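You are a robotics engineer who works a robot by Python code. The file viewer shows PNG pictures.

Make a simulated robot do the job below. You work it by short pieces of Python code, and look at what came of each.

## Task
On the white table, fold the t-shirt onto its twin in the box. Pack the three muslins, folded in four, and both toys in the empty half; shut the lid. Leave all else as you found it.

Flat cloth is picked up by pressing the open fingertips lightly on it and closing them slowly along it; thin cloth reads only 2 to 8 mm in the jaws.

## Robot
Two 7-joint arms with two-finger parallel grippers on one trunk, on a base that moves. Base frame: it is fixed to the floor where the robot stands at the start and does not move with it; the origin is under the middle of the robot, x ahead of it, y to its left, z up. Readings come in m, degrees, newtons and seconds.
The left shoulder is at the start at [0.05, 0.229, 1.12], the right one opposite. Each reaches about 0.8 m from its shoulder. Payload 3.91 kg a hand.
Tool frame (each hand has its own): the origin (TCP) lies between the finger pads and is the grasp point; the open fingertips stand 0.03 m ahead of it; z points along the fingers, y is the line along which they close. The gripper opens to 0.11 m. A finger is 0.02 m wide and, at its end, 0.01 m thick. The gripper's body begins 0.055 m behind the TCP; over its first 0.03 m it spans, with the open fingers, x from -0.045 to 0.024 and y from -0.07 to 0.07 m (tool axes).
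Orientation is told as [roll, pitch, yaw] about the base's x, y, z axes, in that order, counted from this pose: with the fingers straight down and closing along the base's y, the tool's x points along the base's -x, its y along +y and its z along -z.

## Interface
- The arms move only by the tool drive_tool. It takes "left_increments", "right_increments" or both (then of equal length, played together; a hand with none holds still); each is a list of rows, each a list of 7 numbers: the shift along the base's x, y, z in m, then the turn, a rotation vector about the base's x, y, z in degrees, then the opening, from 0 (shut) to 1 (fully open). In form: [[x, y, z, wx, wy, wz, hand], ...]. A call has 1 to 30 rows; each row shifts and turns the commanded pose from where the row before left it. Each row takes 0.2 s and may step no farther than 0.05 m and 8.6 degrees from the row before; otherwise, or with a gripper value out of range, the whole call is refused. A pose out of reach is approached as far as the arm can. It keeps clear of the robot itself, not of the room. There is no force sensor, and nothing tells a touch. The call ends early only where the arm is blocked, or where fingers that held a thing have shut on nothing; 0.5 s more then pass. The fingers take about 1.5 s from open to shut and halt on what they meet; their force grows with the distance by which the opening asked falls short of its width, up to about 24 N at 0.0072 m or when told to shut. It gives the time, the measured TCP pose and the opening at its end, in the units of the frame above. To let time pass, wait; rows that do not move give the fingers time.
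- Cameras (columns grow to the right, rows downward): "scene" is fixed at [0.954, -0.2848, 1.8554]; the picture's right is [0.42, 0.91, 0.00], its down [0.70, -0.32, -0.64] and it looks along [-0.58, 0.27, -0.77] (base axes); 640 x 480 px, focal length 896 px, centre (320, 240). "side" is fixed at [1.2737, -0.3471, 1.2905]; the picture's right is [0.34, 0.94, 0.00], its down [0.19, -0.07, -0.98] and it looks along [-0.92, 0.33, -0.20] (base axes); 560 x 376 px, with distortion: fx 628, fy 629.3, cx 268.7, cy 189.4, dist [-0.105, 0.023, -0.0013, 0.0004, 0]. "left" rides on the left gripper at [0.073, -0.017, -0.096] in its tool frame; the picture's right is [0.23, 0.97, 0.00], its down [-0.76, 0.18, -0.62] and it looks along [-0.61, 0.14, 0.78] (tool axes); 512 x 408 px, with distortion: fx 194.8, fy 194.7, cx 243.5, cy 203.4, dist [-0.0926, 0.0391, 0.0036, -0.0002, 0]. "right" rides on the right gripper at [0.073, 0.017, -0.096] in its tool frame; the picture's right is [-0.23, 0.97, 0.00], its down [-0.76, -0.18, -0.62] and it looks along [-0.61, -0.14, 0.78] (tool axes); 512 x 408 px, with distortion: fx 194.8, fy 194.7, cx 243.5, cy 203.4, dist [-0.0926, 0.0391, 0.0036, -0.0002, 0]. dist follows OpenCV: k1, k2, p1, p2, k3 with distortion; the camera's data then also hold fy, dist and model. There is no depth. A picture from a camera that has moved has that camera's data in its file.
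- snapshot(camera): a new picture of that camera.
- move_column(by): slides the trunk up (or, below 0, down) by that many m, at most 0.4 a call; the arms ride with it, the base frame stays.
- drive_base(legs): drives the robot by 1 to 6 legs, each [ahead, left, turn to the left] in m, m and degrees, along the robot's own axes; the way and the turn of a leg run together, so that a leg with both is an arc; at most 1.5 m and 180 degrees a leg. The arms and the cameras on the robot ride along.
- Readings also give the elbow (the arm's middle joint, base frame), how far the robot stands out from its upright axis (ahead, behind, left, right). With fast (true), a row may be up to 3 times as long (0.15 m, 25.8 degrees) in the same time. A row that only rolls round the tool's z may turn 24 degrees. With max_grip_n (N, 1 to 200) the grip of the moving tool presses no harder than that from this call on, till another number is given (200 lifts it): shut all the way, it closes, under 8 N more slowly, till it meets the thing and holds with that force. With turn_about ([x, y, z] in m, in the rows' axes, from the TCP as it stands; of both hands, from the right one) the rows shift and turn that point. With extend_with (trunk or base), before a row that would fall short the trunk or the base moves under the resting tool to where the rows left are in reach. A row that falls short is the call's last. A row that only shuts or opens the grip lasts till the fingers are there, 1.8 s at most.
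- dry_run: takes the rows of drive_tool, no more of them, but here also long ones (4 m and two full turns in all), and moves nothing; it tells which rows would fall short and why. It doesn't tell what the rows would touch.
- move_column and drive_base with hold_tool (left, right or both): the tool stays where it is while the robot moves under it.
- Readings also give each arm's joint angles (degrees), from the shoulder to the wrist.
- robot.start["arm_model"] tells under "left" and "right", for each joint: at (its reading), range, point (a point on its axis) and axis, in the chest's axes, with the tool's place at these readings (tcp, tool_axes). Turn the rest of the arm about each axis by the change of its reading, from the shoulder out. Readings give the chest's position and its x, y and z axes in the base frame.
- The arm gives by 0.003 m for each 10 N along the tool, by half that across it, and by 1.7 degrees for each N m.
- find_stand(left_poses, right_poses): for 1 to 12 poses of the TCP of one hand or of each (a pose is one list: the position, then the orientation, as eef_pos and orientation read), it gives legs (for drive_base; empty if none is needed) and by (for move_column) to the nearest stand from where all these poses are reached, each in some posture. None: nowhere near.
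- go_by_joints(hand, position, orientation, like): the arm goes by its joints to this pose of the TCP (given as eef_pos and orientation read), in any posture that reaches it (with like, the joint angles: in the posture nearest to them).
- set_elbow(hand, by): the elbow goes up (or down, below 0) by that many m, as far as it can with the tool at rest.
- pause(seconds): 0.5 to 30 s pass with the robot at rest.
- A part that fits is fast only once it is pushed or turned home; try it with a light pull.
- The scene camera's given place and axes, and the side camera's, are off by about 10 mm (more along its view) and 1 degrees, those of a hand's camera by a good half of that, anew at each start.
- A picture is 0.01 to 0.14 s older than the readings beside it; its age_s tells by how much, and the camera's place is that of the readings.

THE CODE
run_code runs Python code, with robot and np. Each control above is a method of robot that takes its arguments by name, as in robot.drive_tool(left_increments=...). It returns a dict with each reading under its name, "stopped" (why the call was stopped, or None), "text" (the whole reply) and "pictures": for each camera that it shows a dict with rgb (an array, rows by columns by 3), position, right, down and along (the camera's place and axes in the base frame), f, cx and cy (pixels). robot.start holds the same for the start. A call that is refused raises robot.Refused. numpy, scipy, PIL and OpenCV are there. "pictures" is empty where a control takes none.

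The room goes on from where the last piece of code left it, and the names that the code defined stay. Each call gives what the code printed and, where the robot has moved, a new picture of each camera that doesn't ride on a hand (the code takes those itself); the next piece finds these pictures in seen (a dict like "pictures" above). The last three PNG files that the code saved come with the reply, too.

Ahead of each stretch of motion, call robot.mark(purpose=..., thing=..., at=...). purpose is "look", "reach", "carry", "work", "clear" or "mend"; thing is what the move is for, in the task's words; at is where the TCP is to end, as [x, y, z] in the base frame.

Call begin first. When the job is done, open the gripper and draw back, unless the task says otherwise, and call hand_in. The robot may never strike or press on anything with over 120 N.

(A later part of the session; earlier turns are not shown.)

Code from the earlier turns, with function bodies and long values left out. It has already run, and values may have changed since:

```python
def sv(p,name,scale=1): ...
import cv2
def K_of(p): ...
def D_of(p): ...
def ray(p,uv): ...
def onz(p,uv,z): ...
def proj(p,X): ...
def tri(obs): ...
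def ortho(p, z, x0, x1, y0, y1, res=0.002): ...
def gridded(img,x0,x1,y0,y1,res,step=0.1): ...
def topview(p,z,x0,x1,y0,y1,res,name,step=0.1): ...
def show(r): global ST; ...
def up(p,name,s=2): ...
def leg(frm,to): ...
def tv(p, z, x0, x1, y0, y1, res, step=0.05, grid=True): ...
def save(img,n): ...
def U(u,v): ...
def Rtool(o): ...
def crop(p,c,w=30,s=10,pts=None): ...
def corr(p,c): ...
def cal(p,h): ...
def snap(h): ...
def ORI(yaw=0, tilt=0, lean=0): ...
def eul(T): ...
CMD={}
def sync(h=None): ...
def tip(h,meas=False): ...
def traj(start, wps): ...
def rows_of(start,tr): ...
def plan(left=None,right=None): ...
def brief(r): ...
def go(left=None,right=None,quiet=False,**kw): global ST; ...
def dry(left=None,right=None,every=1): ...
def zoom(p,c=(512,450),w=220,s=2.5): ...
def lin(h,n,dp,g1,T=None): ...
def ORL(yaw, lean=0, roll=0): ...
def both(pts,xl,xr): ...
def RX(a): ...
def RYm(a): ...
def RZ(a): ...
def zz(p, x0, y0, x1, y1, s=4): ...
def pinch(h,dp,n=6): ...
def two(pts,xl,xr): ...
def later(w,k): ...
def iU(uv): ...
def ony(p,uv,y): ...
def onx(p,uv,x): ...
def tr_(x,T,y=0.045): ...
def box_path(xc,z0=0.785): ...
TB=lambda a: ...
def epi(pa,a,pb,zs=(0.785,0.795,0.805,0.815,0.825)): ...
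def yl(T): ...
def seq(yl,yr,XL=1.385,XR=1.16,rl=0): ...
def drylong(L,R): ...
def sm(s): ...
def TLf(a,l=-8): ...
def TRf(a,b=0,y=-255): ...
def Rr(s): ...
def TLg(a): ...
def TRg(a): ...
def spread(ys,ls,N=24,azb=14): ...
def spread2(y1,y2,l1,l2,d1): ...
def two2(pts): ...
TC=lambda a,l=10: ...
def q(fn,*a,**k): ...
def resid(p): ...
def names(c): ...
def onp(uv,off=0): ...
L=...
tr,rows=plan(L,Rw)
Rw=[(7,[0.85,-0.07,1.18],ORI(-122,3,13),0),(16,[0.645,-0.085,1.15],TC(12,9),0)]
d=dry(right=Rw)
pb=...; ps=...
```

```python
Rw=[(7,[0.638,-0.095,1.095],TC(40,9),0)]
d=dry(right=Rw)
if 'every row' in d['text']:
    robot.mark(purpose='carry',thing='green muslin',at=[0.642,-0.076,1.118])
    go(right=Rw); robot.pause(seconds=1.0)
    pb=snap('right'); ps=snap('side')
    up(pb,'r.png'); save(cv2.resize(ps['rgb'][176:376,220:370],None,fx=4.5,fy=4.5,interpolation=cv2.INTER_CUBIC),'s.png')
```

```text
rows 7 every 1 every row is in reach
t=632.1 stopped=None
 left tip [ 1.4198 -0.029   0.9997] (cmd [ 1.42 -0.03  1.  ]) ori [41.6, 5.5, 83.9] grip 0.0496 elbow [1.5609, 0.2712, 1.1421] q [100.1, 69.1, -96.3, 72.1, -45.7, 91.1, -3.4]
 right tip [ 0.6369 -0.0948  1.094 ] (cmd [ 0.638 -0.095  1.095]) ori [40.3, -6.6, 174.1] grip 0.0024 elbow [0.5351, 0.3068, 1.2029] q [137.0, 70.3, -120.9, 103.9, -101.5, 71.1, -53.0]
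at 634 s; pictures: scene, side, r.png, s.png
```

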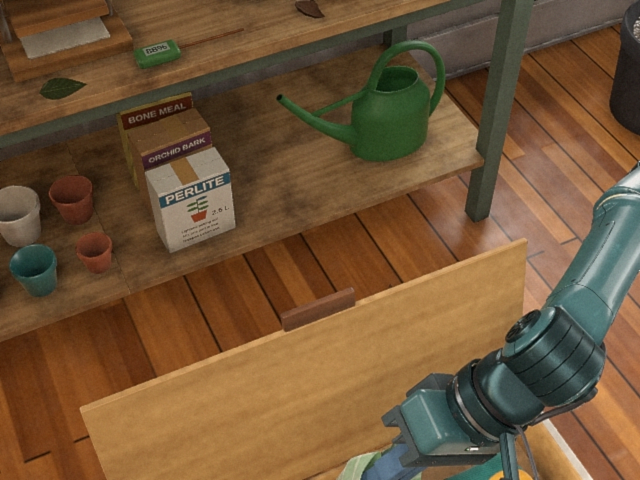

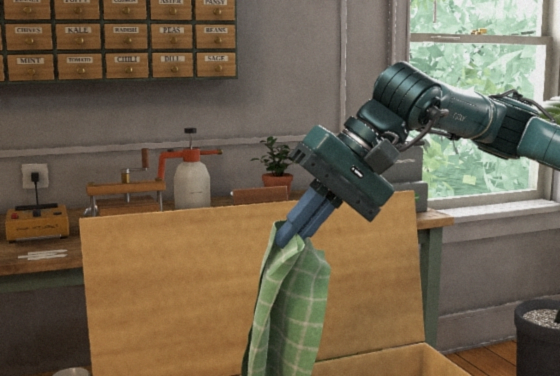

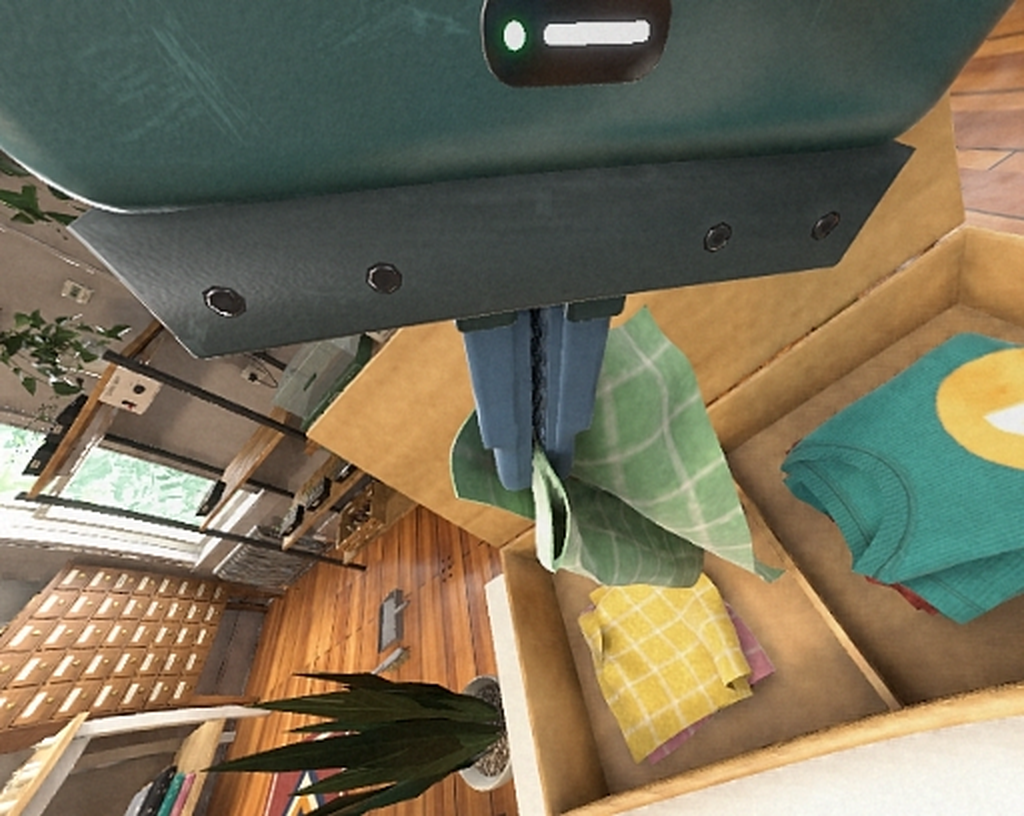

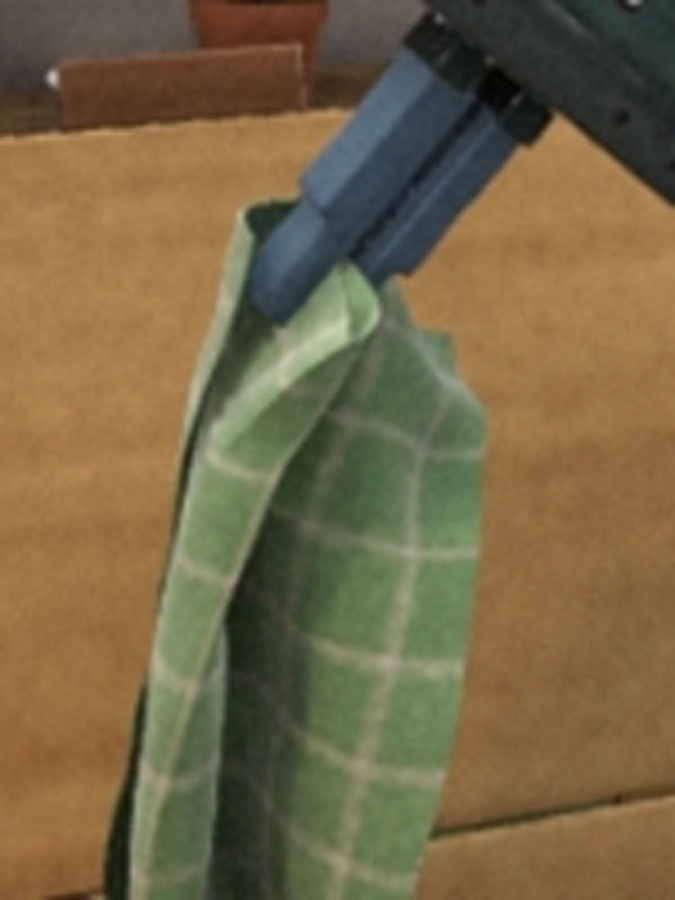

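```python
save(zz(pb,520,440,800,620,3.6),'a.png')
for uv in [(770,580),(783,571),(755,573),(703,570),(690,587),(610,586),(560,572)]:
    print(uv,[np.round(onz(pb,U(*uv),z),3).tolist() for z in (0.83,0.85,0.9,1.0)])
# side view: fold edge and hems at the picture's lower border
for nm,u in [('far hem',220+108/4.5),('fold',220+135/4.5),('near hem',220+418/4.5)]:
    print(nm,[np.round(onx(ps,(u,375),x),3).tolist() for x in (0.56,0.6,0.65,0.69)])
```

```text
(770, 580) [[0.649, -0.081, 0.83], [0.654, -0.079, 0.85], [0.664, -0.073, 0.9], [0.686, -0.061, 1.0]]
(783, 571) [[0.648, -0.069, 0.83], [0.652, -0.067, 0.85], [0.663, -0.063, 0.9], [0.685, -0.055, 1.0]]
(755, 573) [[0.64, -0.088, 0.83], [0.645, -0.085, 0.85], [0.657, -0.078, 0.9], [0.681, -0.065, 1.0]]
(703, 570) [[0.618, -0.124, 0.83], [0.624, -0.119, 0.85], [0.64, -0.107, 0.9], [0.67, -0.084, 1.0]]
(690, 587) [[0.625, -0.141, 0.83], [0.631, -0.135, 0.85], [0.645, -0.121, 0.9], [0.673, -0.093, 1.0]]
(610, 586) [[0.59, -0.213, 0.83], [0.597, -0.203, 0.85], [0.616, -0.179, 0.9], [0.655, -0.131, 1.0]]
(560, 572) [[0.549, -0.264, 0.83], [0.559, -0.251, 0.85], [0.584, -0.22, 0.9], [0.633, -0.158, 1.0]]
far hem [[0.56, -0.124, 0.888], [0.6, -0.136, 0.911], [0.65, -0.152, 0.939], [0.69, -0.165, 0.962]]
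fold [[0.56, -0.116, 0.887], [0.6, -0.129, 0.909], [0.65, -0.145, 0.938], [0.69, -0.158, 0.96]]
near hem [[0.56, -0.025, 0.87], [0.6, -0.043, 0.894], [0.65, -0.066, 0.923], [0.69, -0.084, 0.947]]
at 634 s; pictures: a.png
```

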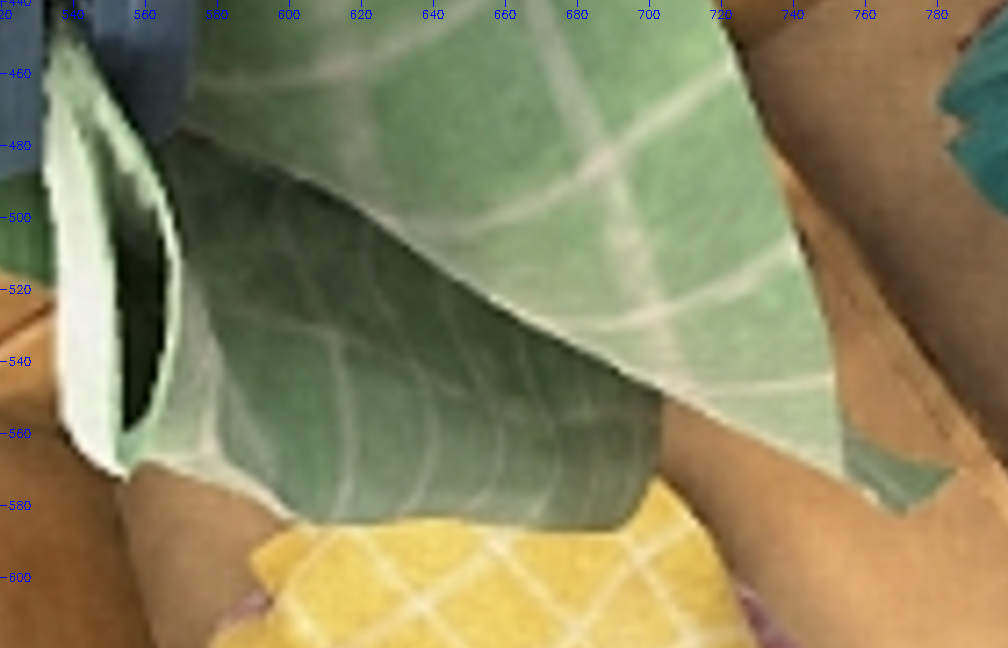

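```python
Rw=[(8,[0.642,-0.045,1.11],TC(20,-11),0)]
d=dry(right=Rw)
if 'every row' in d['text']:
    go(right=Rw); robot.pause(seconds=1.0)
    pb=snap('right'); ps=snap('side')
    up(pb,'r.png'); save(cv2.resize(ps['rgb'][166:376,250:400],None,fx=4.5,fy=4.5,interpolation=cv2.INTER_CUBIC),'s.png')
```

```text
rows 8 every 1 every row is in reach
t=637.1 stopped=None
 left tip [ 1.4198 -0.029   0.9997] (cmd [ 1.42 -0.03  1.  ]) ori [41.6, 5.5, 83.9] grip 0.0496 elbow [1.5609, 0.2712, 1.1421] q [100.1, 69.1, -96.3, 72.1, -45.7, 91.1, -3.4]
 right tip [ 0.6418 -0.0448  1.1096] (cmd [ 0.642 -0.045  1.11 ]) ori [20.3, 10.5, -176.4] grip 0.0024 elbow [0.5371, 0.3038, 1.207] q [136.6, 69.4, -115.2, 87.0, -70.3, 87.4, -74.2]
at 639 s; pictures: scene, side, r.png, s.png
```

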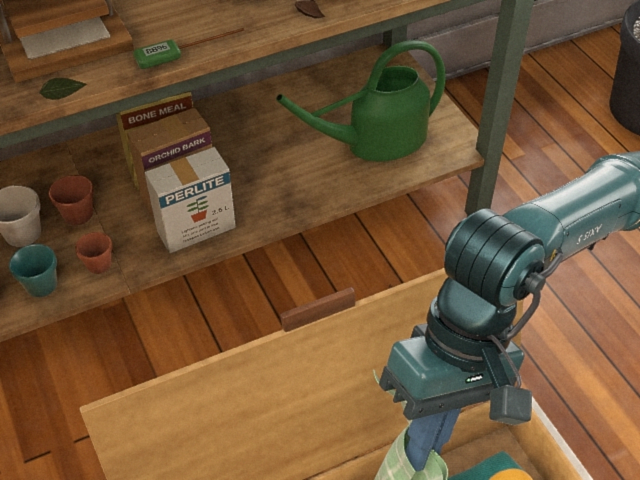

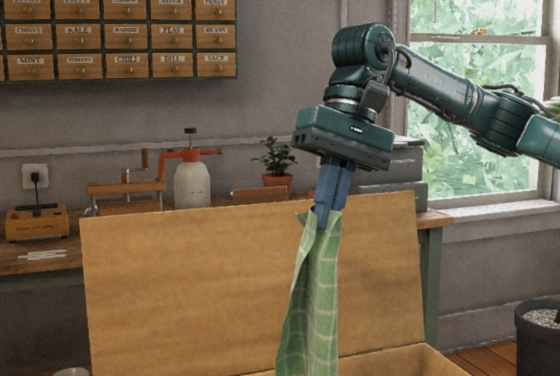

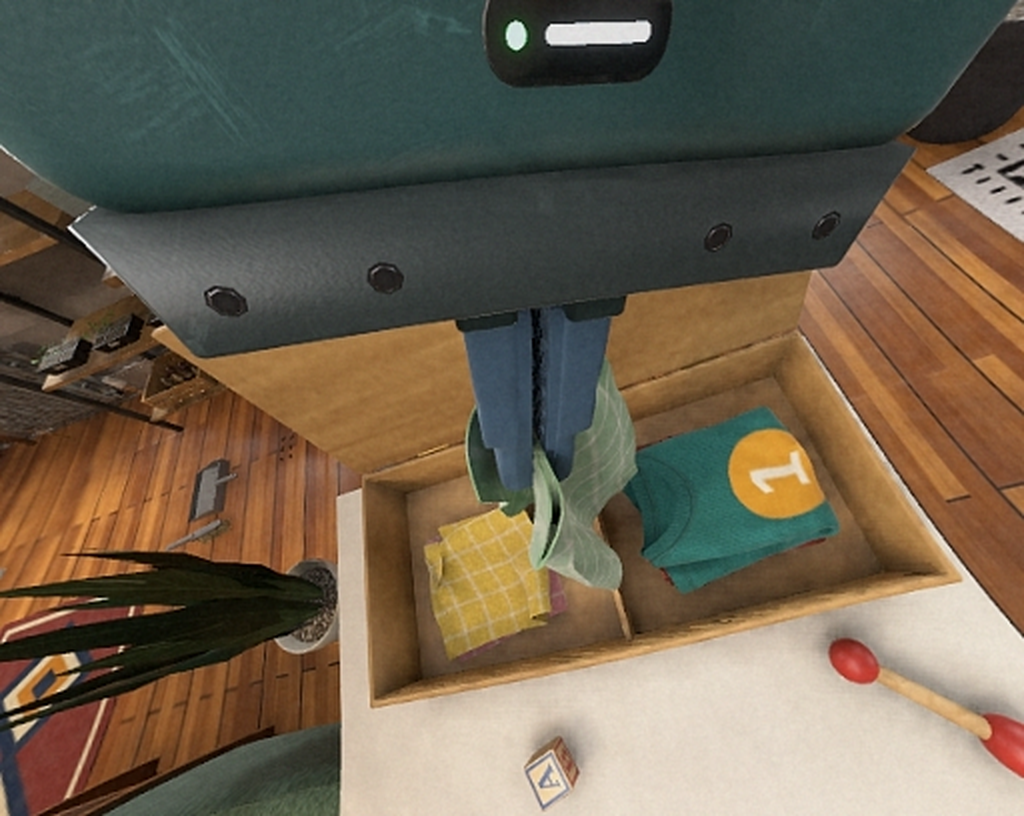

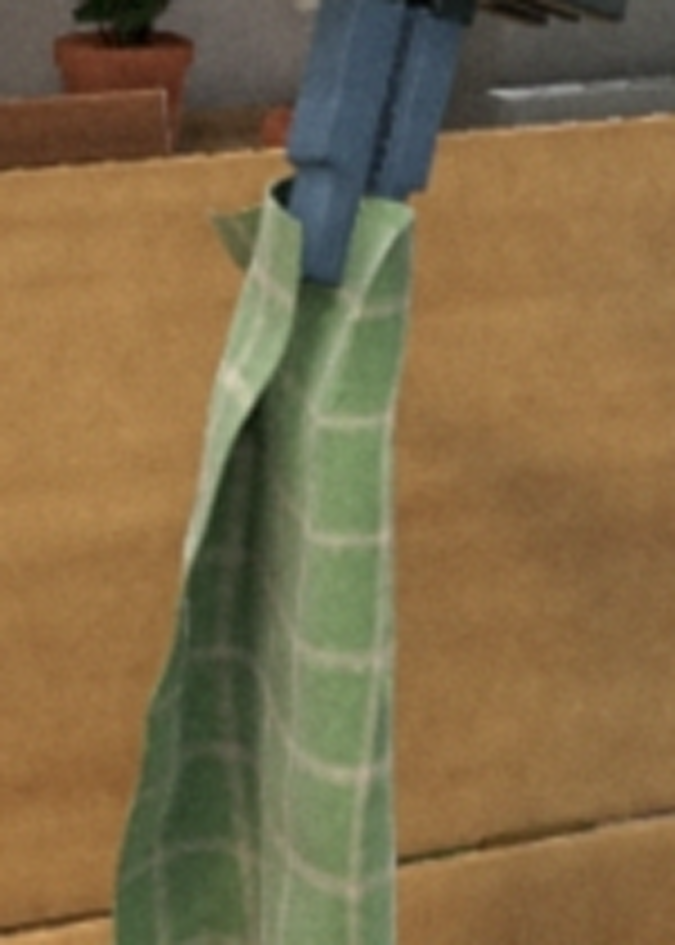

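```python
save(zz(pb,450,340,660,610,3.8),'a.png')
for uv in [(618,588),(622,570),(597,525),(636,470),(503,510),(515,515),(480,500)]:
    print(uv,[np.round(onz(pb,U(*uv),z),3).tolist() for z in (0.85,0.9,1.0,1.08)])
print('far hem',[np.round(onx(ps,(250+116/4.5,375),x),3).tolist() for x in (0.56,0.6,0.64,0.68)])
print('fold',[np.round(onx(ps,(250+396/4.5,375),x),3).tolist() for x in (0.6,0.65,0.7)])
```

```text
(618, 588) [[0.695, -0.056, 0.85], [0.694, -0.051, 0.9], [0.693, -0.041, 1.0], [0.692, -0.033, 1.08]]
(622, 570) [[0.681, -0.048, 0.85], [0.682, -0.044, 0.9], [0.684, -0.036, 1.0], [0.686, -0.03, 1.08]]
(597, 525) [[0.635, -0.058, 0.85], [0.642, -0.053, 0.9], [0.656, -0.042, 1.0], [0.667, -0.034, 1.08]]
(636, 470) [[0.595, -0.005, 0.85], [0.607, -0.007, 0.9], [0.631, -0.01, 1.0], [0.651, -0.012, 1.08]]
(503, 510) [[0.593, -0.149, 0.85], [0.606, -0.132, 0.9], [0.63, -0.098, 1.0], [0.65, -0.071, 1.08]]
(515, 515) [[0.602, -0.137, 0.85], [0.613, -0.122, 0.9], [0.636, -0.091, 1.0], [0.654, -0.066, 1.08]]
(480, 500) [[0.575, -0.172, 0.85], [0.59, -0.152, 0.9], [0.619, -0.113, 1.0], [0.643, -0.081, 1.08]]
far hem [[0.56, -0.08, 0.88], [0.6, -0.095, 0.903], [0.64, -0.11, 0.926], [0.68, -0.125, 0.949]]
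fold [[0.6, -0.007, 0.887], [0.65, -0.033, 0.917], [0.7, -0.058, 0.947]]
at 639 s; pictures: a.png
```

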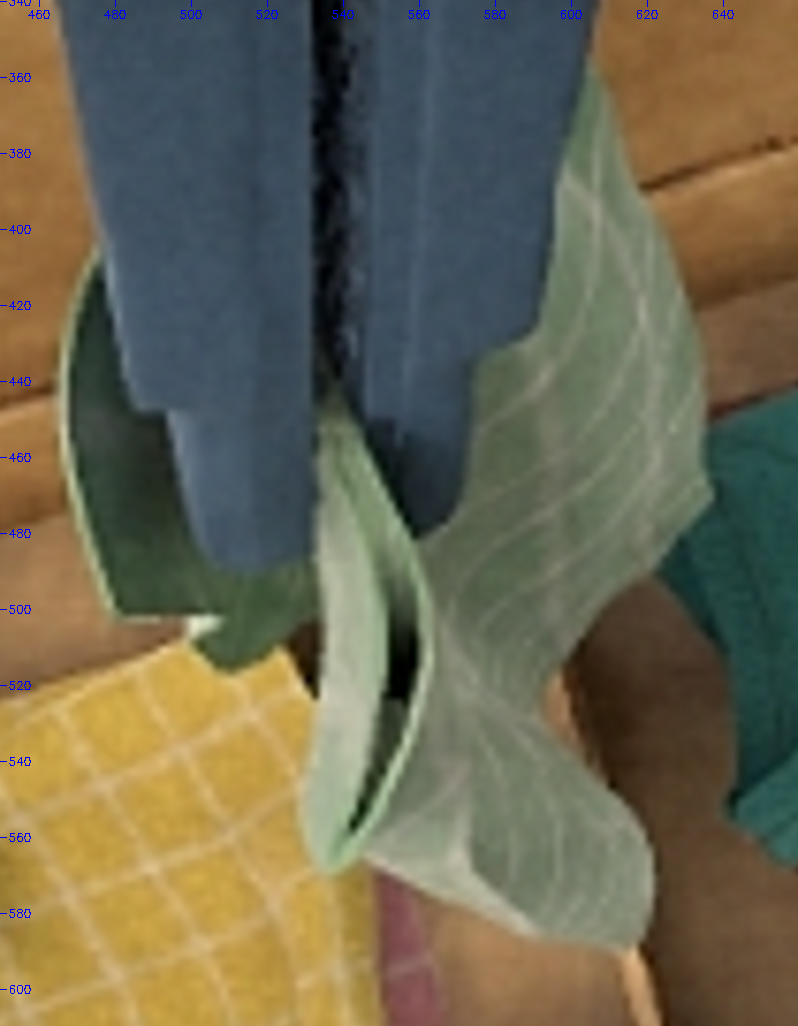

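```python
Rw=[(5,[0.645,-0.035,1.09],TC(40,-12),0)]
d=dry(right=Rw)
if 'every row' in d['text']:
    go(right=Rw); robot.pause(seconds=1.0)
    pb=snap('right'); ps=snap('side')
    save(zz(pb,430,260,830,640,2.5),'a.png'); save(cv2.resize(ps['rgb'][176:376,250:400],None,fx=4.5,fy=4.5,interpolation=cv2.INTER_CUBIC),'s.png')
```

```text
rows 5 every 1 every row is in reach
t=639.8 stopped=None
 left tip [ 1.4198 -0.0288  0.9998] (cmd [ 1.42 -0.03  1.  ]) ori [41.6, 5.5, 83.9] grip 0.0496 elbow [1.5609, 0.2712, 1.1421] q [100.1, 69.1, -96.3, 72.1, -45.7, 91.1, -3.4]
 right tip [ 0.6442 -0.0346  1.089 ] (cmd [ 0.645 -0.035  1.09 ]) ori [40.5, 9.3, -172.2] grip 0.0024 elbow [0.512, 0.3681, 1.1399] q [136.7, 87.2, -113.1, 107.8, -82.9, 70.4, -72.2]
at 641 s; pictures: scene, side, a.png, s.png
```

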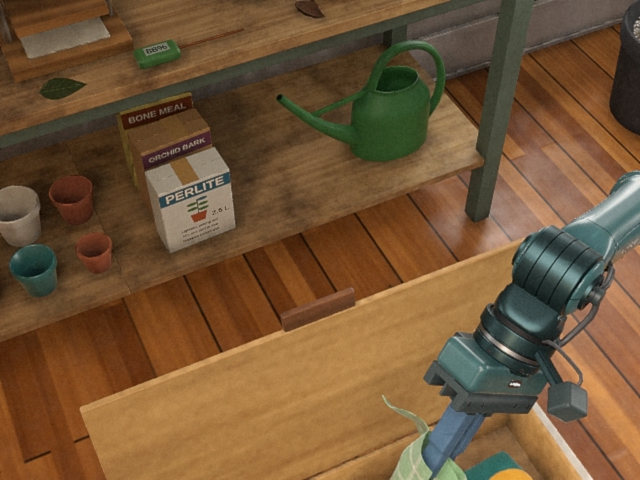

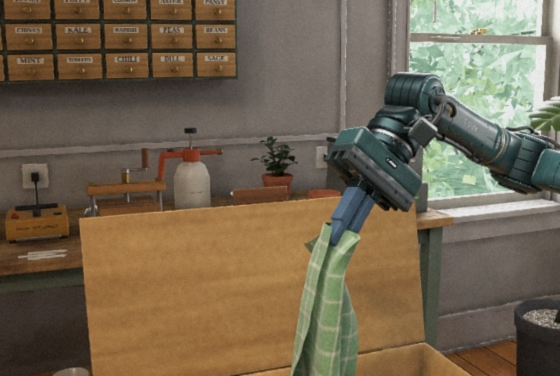

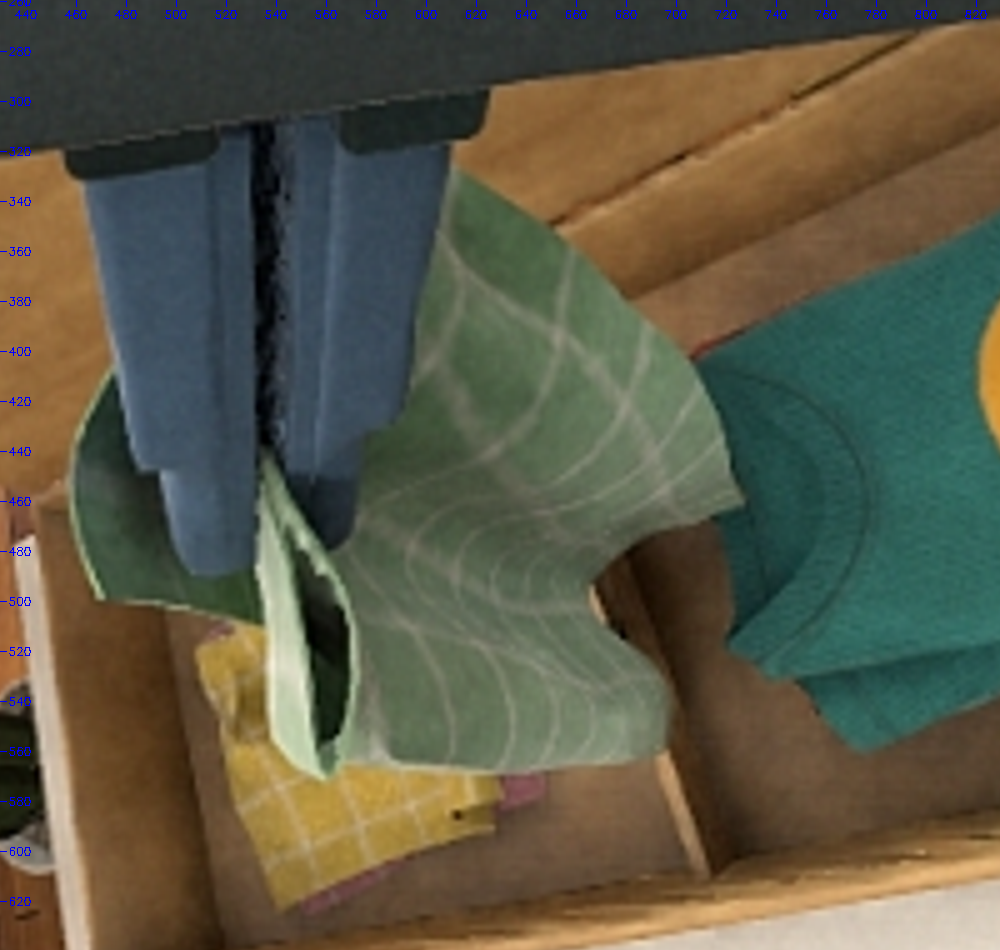

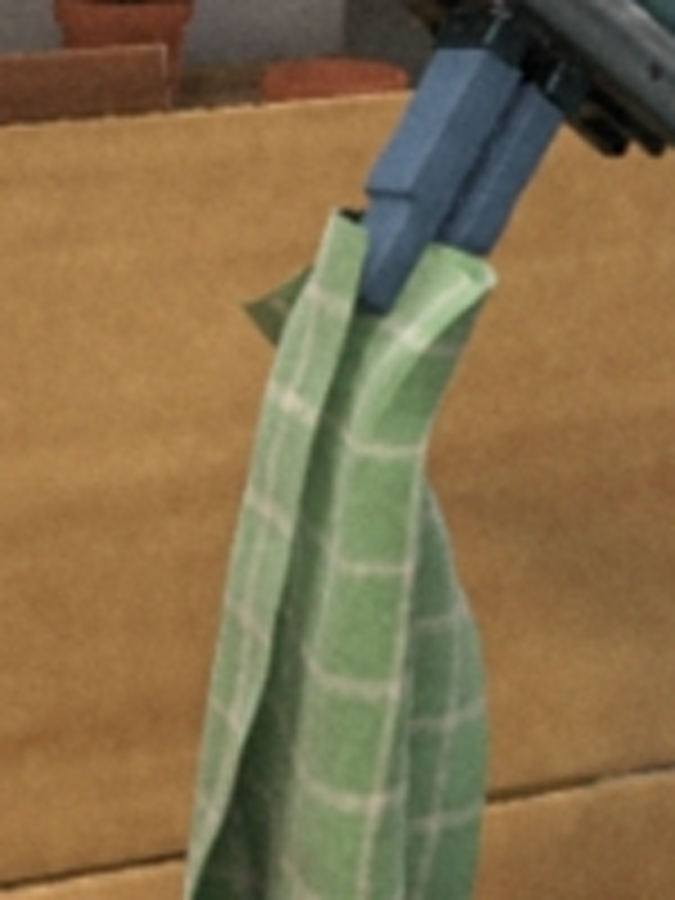

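```python
TD=lambda a,l=-12: RX(-a)@ORL(-270,l)
Rw=[(7,[0.655,-0.04,1.125],RX(-10)@ORL(-115,-12),0),(16,[0.655,-0.035,1.13],ORL(-185,-12),0),(28,[0.63,-0.025,1.11],TD(6),0)]
d=dry(right=Rw)
tr,rows=plan(None,Rw); print(np.linalg.norm(np.array(rows['right_increments'])[:,3:6],axis=1).max())
RRp=[(p_,T_) for _,p_,T_,_ in Rw]+[([0.63,-0.025,1.05],TD(6)),([0.63,-0.12,1.035],TD(6)),([0.63,-0.235,1.01],TD(16)),([0.63,-0.29,0.925],TD(29)),([0.625,-0.2,0.895],TD(33)),([0.625,-0.145,0.825],TD(35))]
print(q(drylong,[(tip('left'),CMD['left'][1])]*len(RRp),RRp))
```

```text
rows 28 every 1 every row is in reach
8.088282062525762
every row is in reach
at 641 s; pictures: scene, side
```

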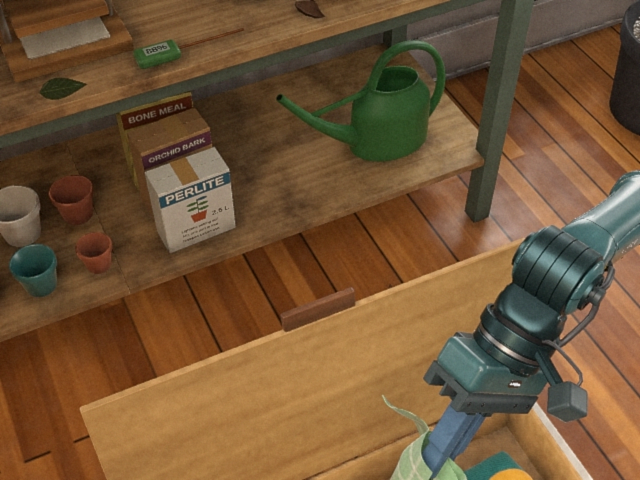

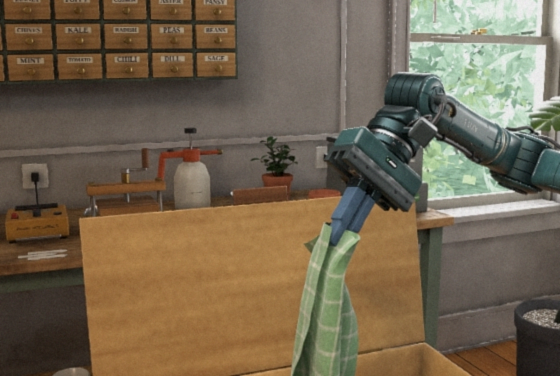

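```python
robot.mark(purpose='carry',thing='green muslin',at=[0.636,-0.022,1.139])
go(right=Rw); robot.pause(seconds=1.0)
pb=snap('right'); ps=snap('side')
up(pb,'r.png'); save(zz(pb,400,280,760,660,2.6),'a.png'); save(cv2.resize(ps['rgb'][166:376,250:400],None,fx=4.5,fy=4.5,interpolation=cv2.INTER_CUBIC),'s.png')
```

```text
t=646.9 stopped=None
 left tip [ 1.4201 -0.0292  0.9993] (cmd [ 1.42 -0.03  1.  ]) ori [41.6, 5.5, 83.9] grip 0.0496 elbow [1.5609, 0.2712, 1.1421] q [99.9, 69.1, -96.4, 72.1, -45.7, 91.0, -3.5]
 right tip [ 0.6295 -0.0243  1.1098] (cmd [ 0.63  -0.025  1.11 ]) ori [-5.9, 12.0, -1.4] grip 0.0024 elbow [0.5742, 0.2739, 1.2639] q [143.1, 55.7, -128.5, 86.8, -76.9, 99.0, 112.2]
at 648 s; pictures: scene, side, r.png, a.png, s.png
```

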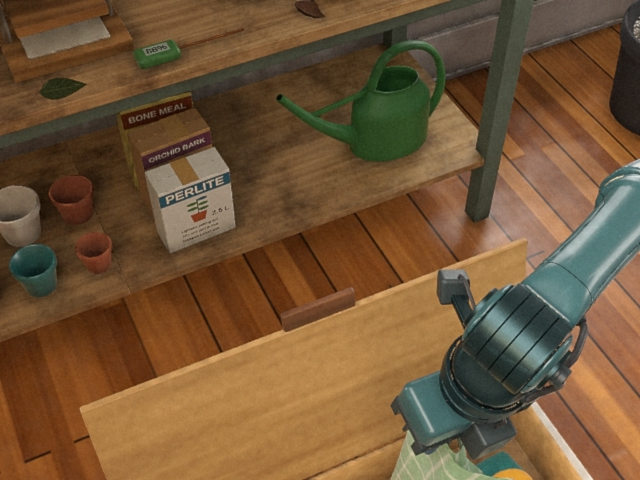

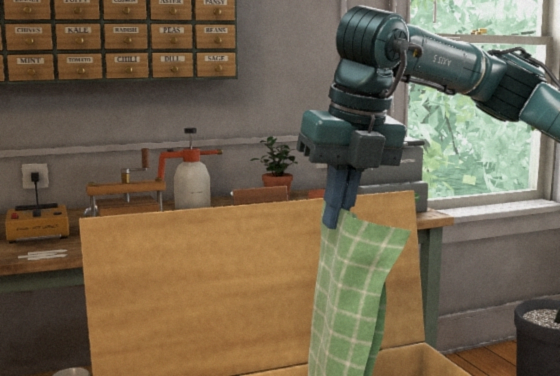

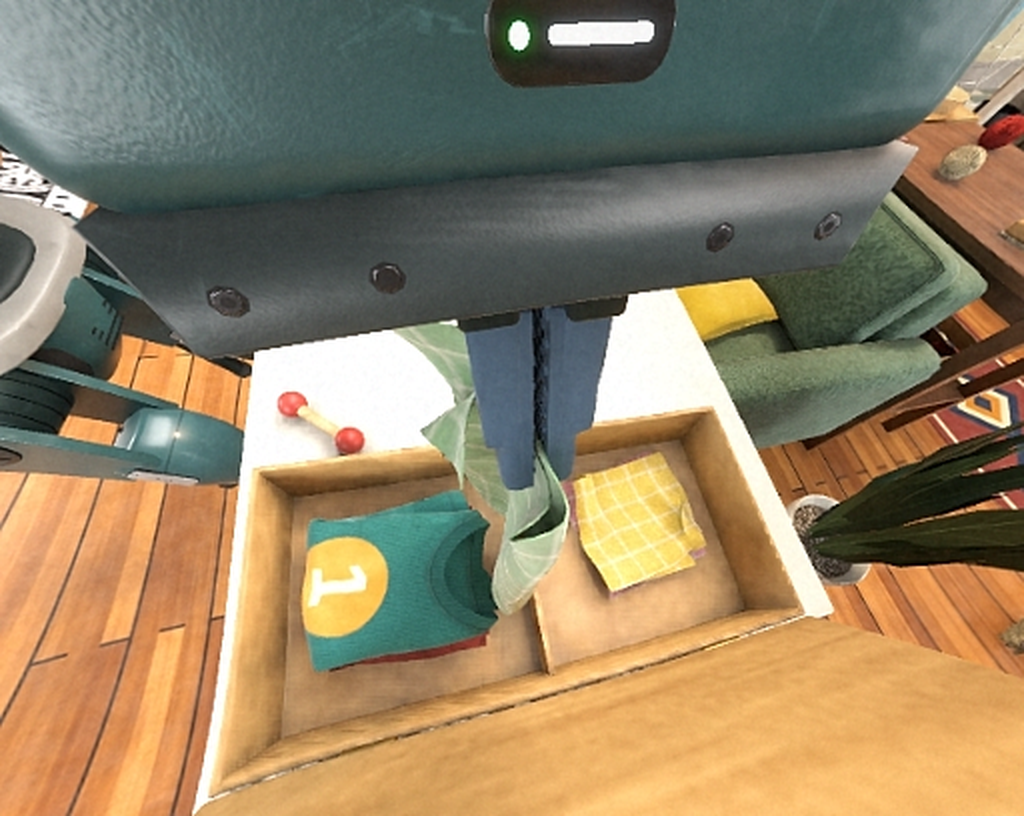

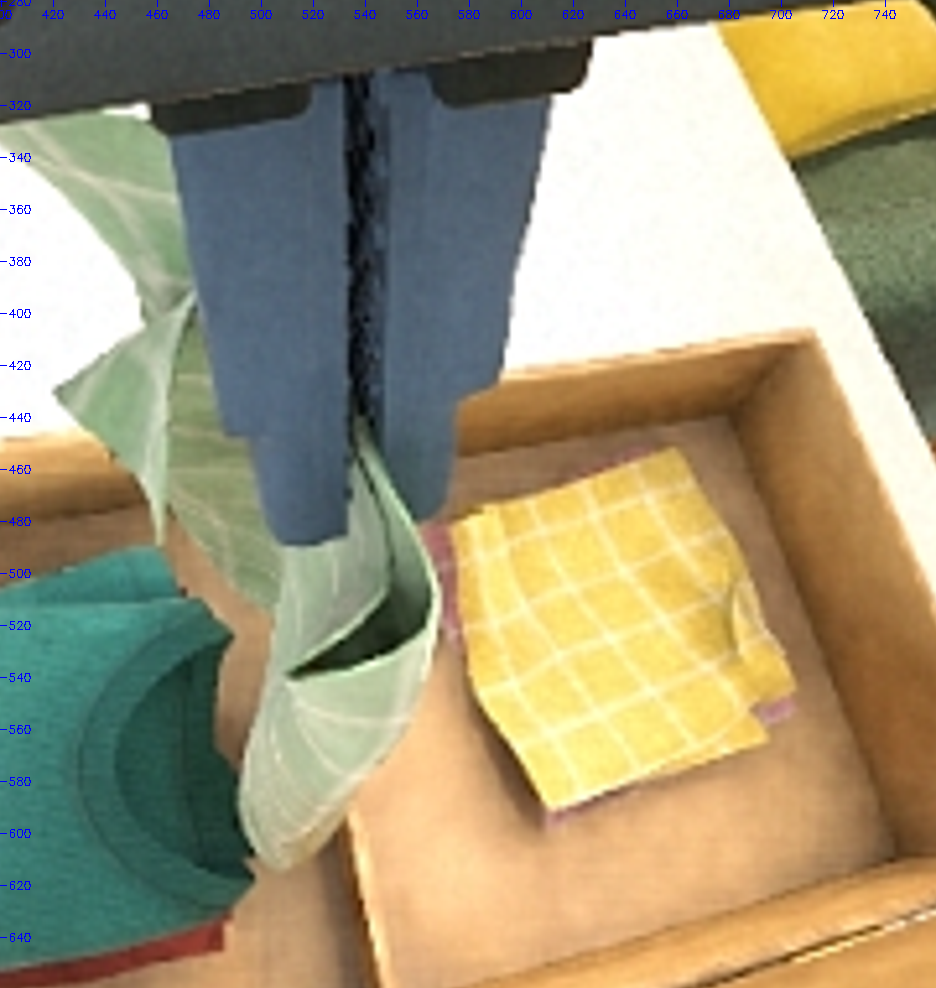

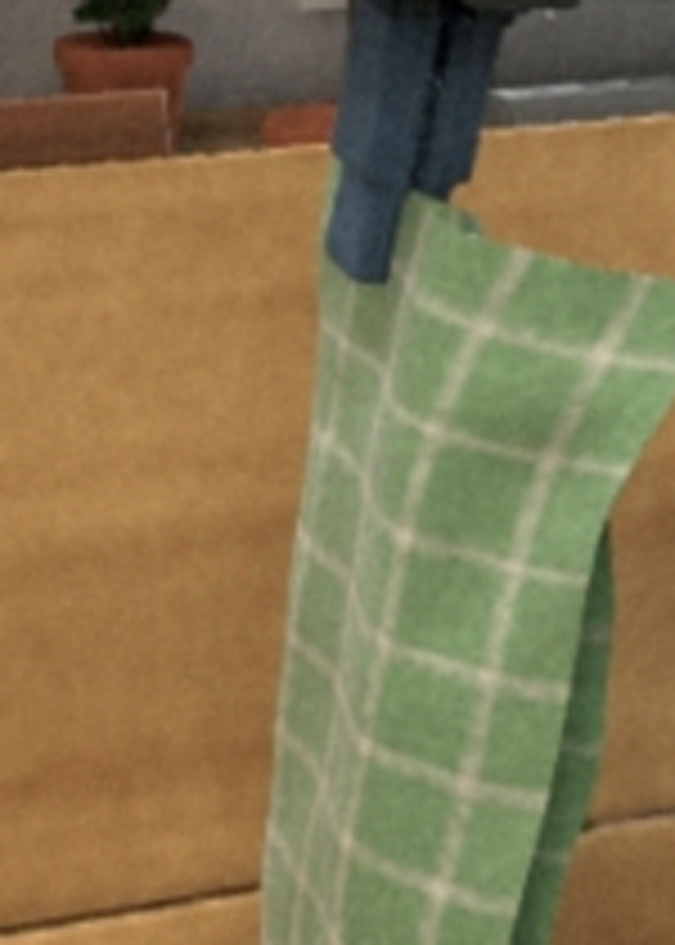

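```python
for uv in [(503,612),(493,590),(505,515),(462,490),(465,475)]:
    print(uv,[np.round(onz(pb,U(*uv),z),3).tolist() for z in (0.845,0.86,0.9)])
save(tv(pb,0.80,0.48,0.78,-0.34,0.08,0.0006),'t.png')
```

```text
(503, 612) [[0.574, -0.024, 0.845], [0.575, -0.023, 0.86], [0.576, -0.02, 0.9]]
(493, 590) [[0.595, -0.019, 0.845], [0.595, -0.018, 0.86], [0.594, -0.015, 0.9]]
(505, 515) [[0.662, -0.044, 0.845], [0.659, -0.042, 0.86], [0.652, -0.037, 0.9]]
(462, 490) [[0.696, -0.005, 0.845], [0.692, -0.005, 0.86], [0.68, -0.004, 0.9]]
(465, 475) [[0.711, -0.011, 0.845], [0.706, -0.01, 0.86], [0.694, -0.009, 0.9]]
at 648 s; pictures: t.png
```

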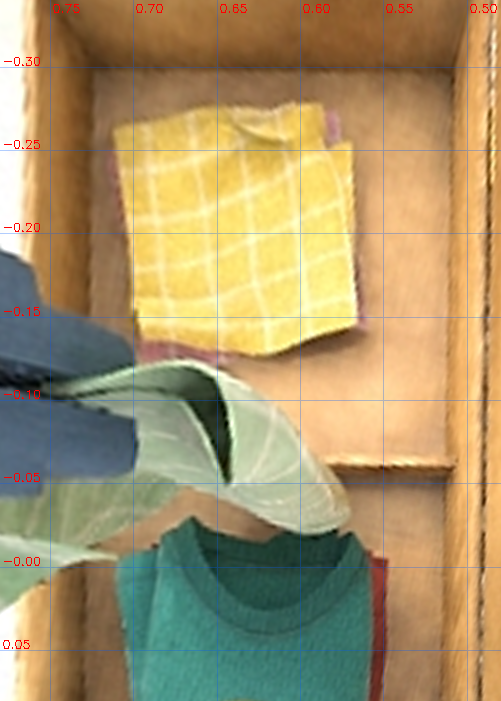

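```python
Rw=[(3,[0.626,-0.038,1.076],TD(6),0),(6,[0.625,-0.08,1.05],TD(5),0),(10,[0.624,-0.15,1.03],TD(8),0),(16,[0.623,-0.24,1.005],TD(18),0)]
d=dry(right=Rw)
if 'every row' in d['text']:
    robot.mark(purpose='work',thing='green muslin',at=[0.629,-0.231,1.033])
    go(right=Rw)
    pb=snap('right')
    up(pb,'r.png'); save(tv(pb,0.80,0.48,0.78,-0.34,0.0,0.0005),'t.png')
```

```text
rows 16 every 1 every row is in reach
t=651.6 stopped=None
 left tip [ 1.4201 -0.0294  0.9992] (cmd [ 1.42 -0.03  1.  ]) ori [41.6, 5.5, 83.9] grip 0.0496 elbow [1.5608, 0.2709, 1.1411] q [100.1, 69.0, -96.3, 72.0, -45.7, 91.1, -3.4]
 right tip [ 0.6223 -0.2398  1.0042] (cmd [ 0.623 -0.24   1.005]) ori [-18.3, 11.3, -3.8] grip 0.0024 elbow [0.6851, 0.126, 1.189] q [106.1, 29.3, -116.6, 32.1, -79.4, 74.7, 93.6]
at 652 s; pictures: scene, side, r.png, t.png
```

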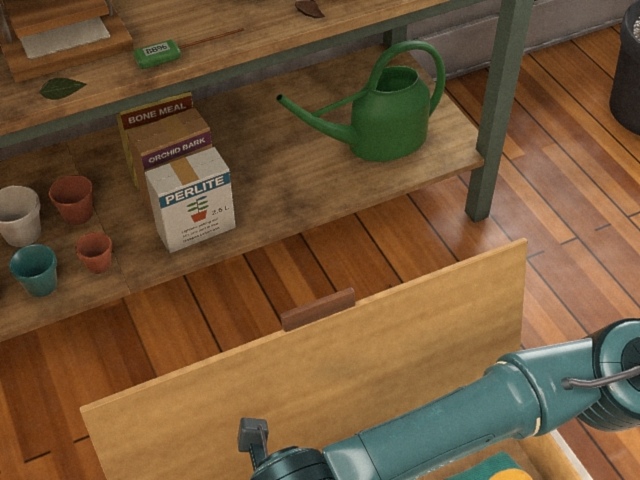

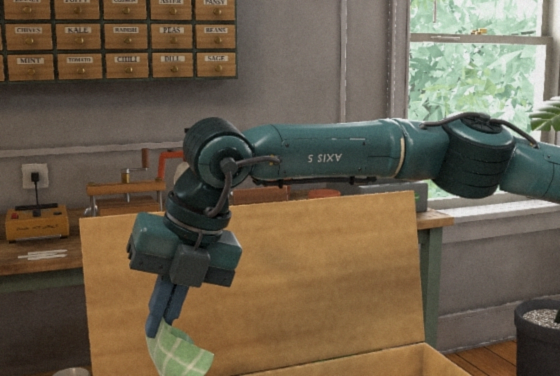

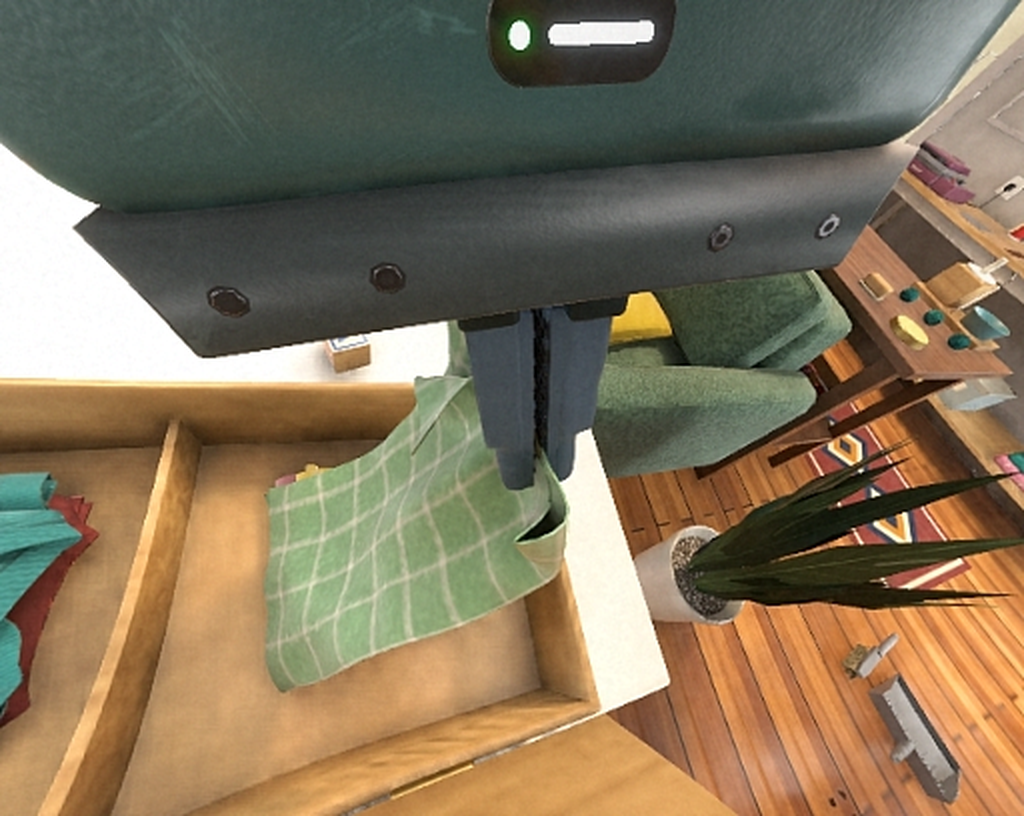

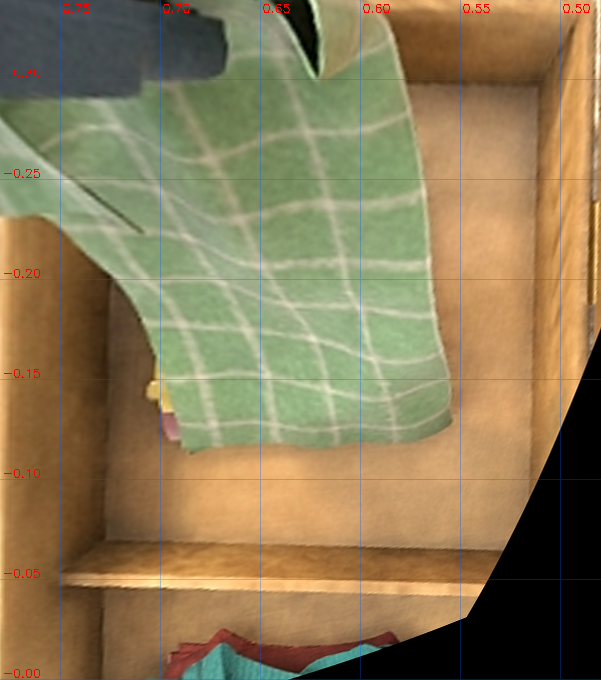

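```python
Rw=[(3,[0.629,-0.272,0.988],TD(25),0),(7,[0.632,-0.292,0.94],TD(30),0),(10,[0.630,-0.262,0.922],TD(32),0),(13,[0.626,-0.21,0.898],TD(33),0),(16,[0.622,-0.172,0.862],TD(34),0),(19,[0.619,-0.153,0.836],TD(35),0)]
d=dry(right=Rw)
if 'every row' in d['text']:
    robot.mark(purpose='work',thing='green muslin',at=[0.625,-0.136,0.86])
    go(right=Rw)
    pb=snap('right')
    up(pb,'r.png'); save(tv(pb,0.81,0.48,0.78,-0.34,0.0,0.0005),'t.png')
```

```text
rows 19 every 1 every row is in reach
t=656.8 stopped=None
 left tip [ 1.4203 -0.0292  0.9992] (cmd [ 1.42 -0.03  1.  ]) ori [41.6, 5.5, 83.9] grip 0.0496 elbow [1.561, 0.2709, 1.144] q [102.8, 68.9, -99.9, 72.0, -44.4, 90.7, -3.9]
 right tip [ 0.6187 -0.1532  0.8358] (cmd [ 0.619 -0.153  0.836]) ori [-35.6, 9.7, -7.1] grip 0.0024 elbow [0.561, 0.2262, 1.1311] q [97.7, 59.9, -120.7, 87.9, -122.2, 45.4, 141.8]
at 657 s; pictures: scene, side, r.png, t.png
```

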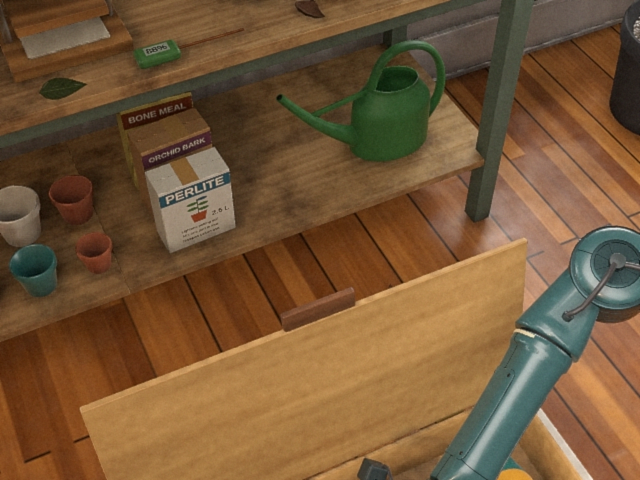

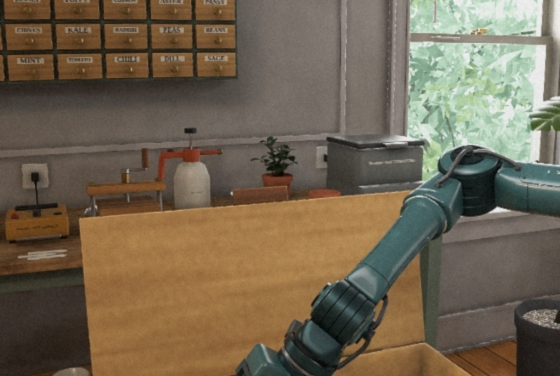

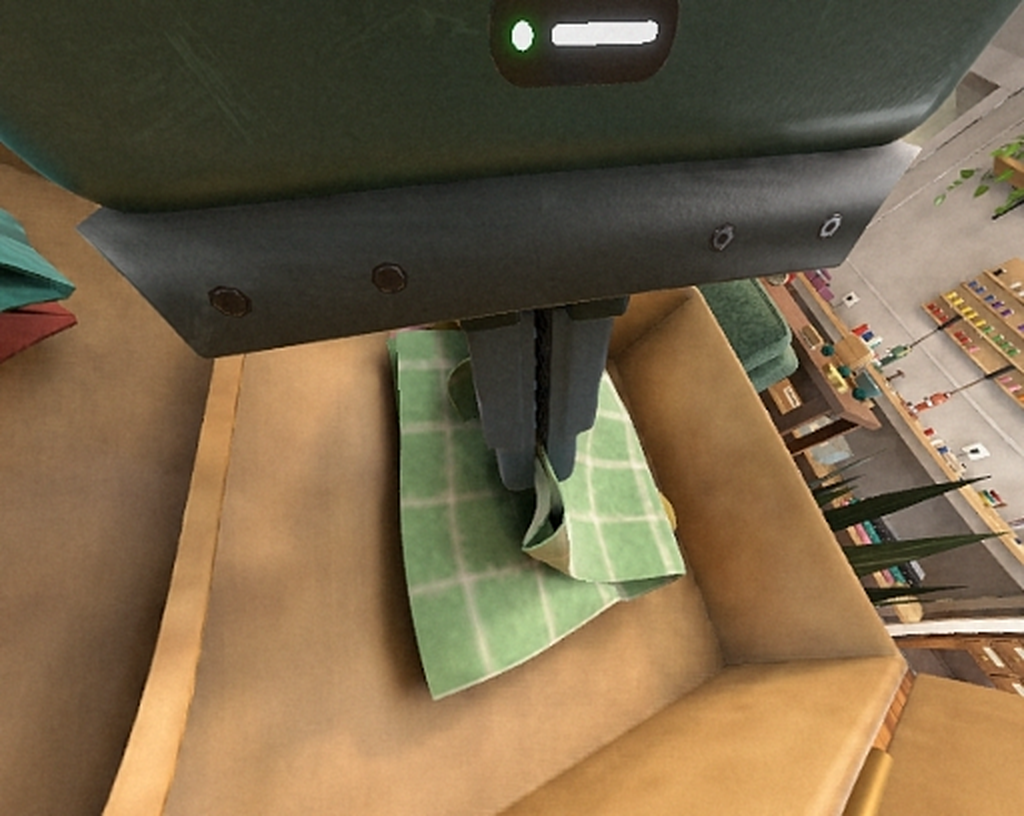

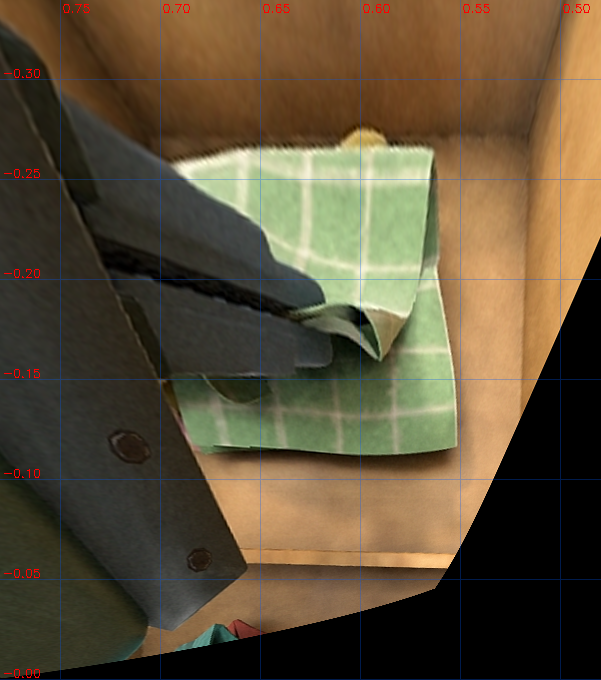

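```python
im=zz(pb,380,300,700,620,3.2); im=np.clip((im/255.)**0.7*255,0,255).astype(np.uint8); save(im,'a.png')
for uv in [(448,390),(465,360),(465,420),(390,338),(435,697),(683,575),(523,550),(605,370)]:
    print(uv,[np.round(onz(pb,U(*uv),z),3).tolist() for z in (0.805,0.82,0.835,0.85)])
```

```text
(448, 390) [[0.662, -0.141, 0.805], [0.652, -0.132, 0.82], [0.642, -0.123, 0.835], [0.631, -0.114, 0.85]]
(465, 360) [[0.681, -0.153, 0.805], [0.668, -0.143, 0.82], [0.656, -0.132, 0.835], [0.644, -0.122, 0.85]]
(465, 420) [[0.648, -0.147, 0.805], [0.639, -0.137, 0.82], [0.631, -0.128, 0.835], [0.622, -0.118, 0.85]]
(390, 338) [[0.684, -0.116, 0.805], [0.671, -0.11, 0.82], [0.659, -0.104, 0.835], [0.646, -0.098, 0.85]]
(435, 697) [[0.551, -0.119, 0.805], [0.554, -0.113, 0.82], [0.556, -0.106, 0.835], [0.559, -0.1, 0.85]]
(683, 575) [[0.563, -0.269, 0.805], [0.564, -0.246, 0.82], [0.565, -0.222, 0.835], [0.566, -0.198, 0.85]]
(523, 550) [[0.59, -0.164, 0.805], [0.588, -0.152, 0.82], [0.586, -0.14, 0.835], [0.584, -0.129, 0.85]]
(605, 370) [[0.698, -0.265, 0.805], [0.684, -0.241, 0.82], [0.669, -0.218, 0.835], [0.655, -0.195, 0.85]]
at 657 s; pictures: a.png
```

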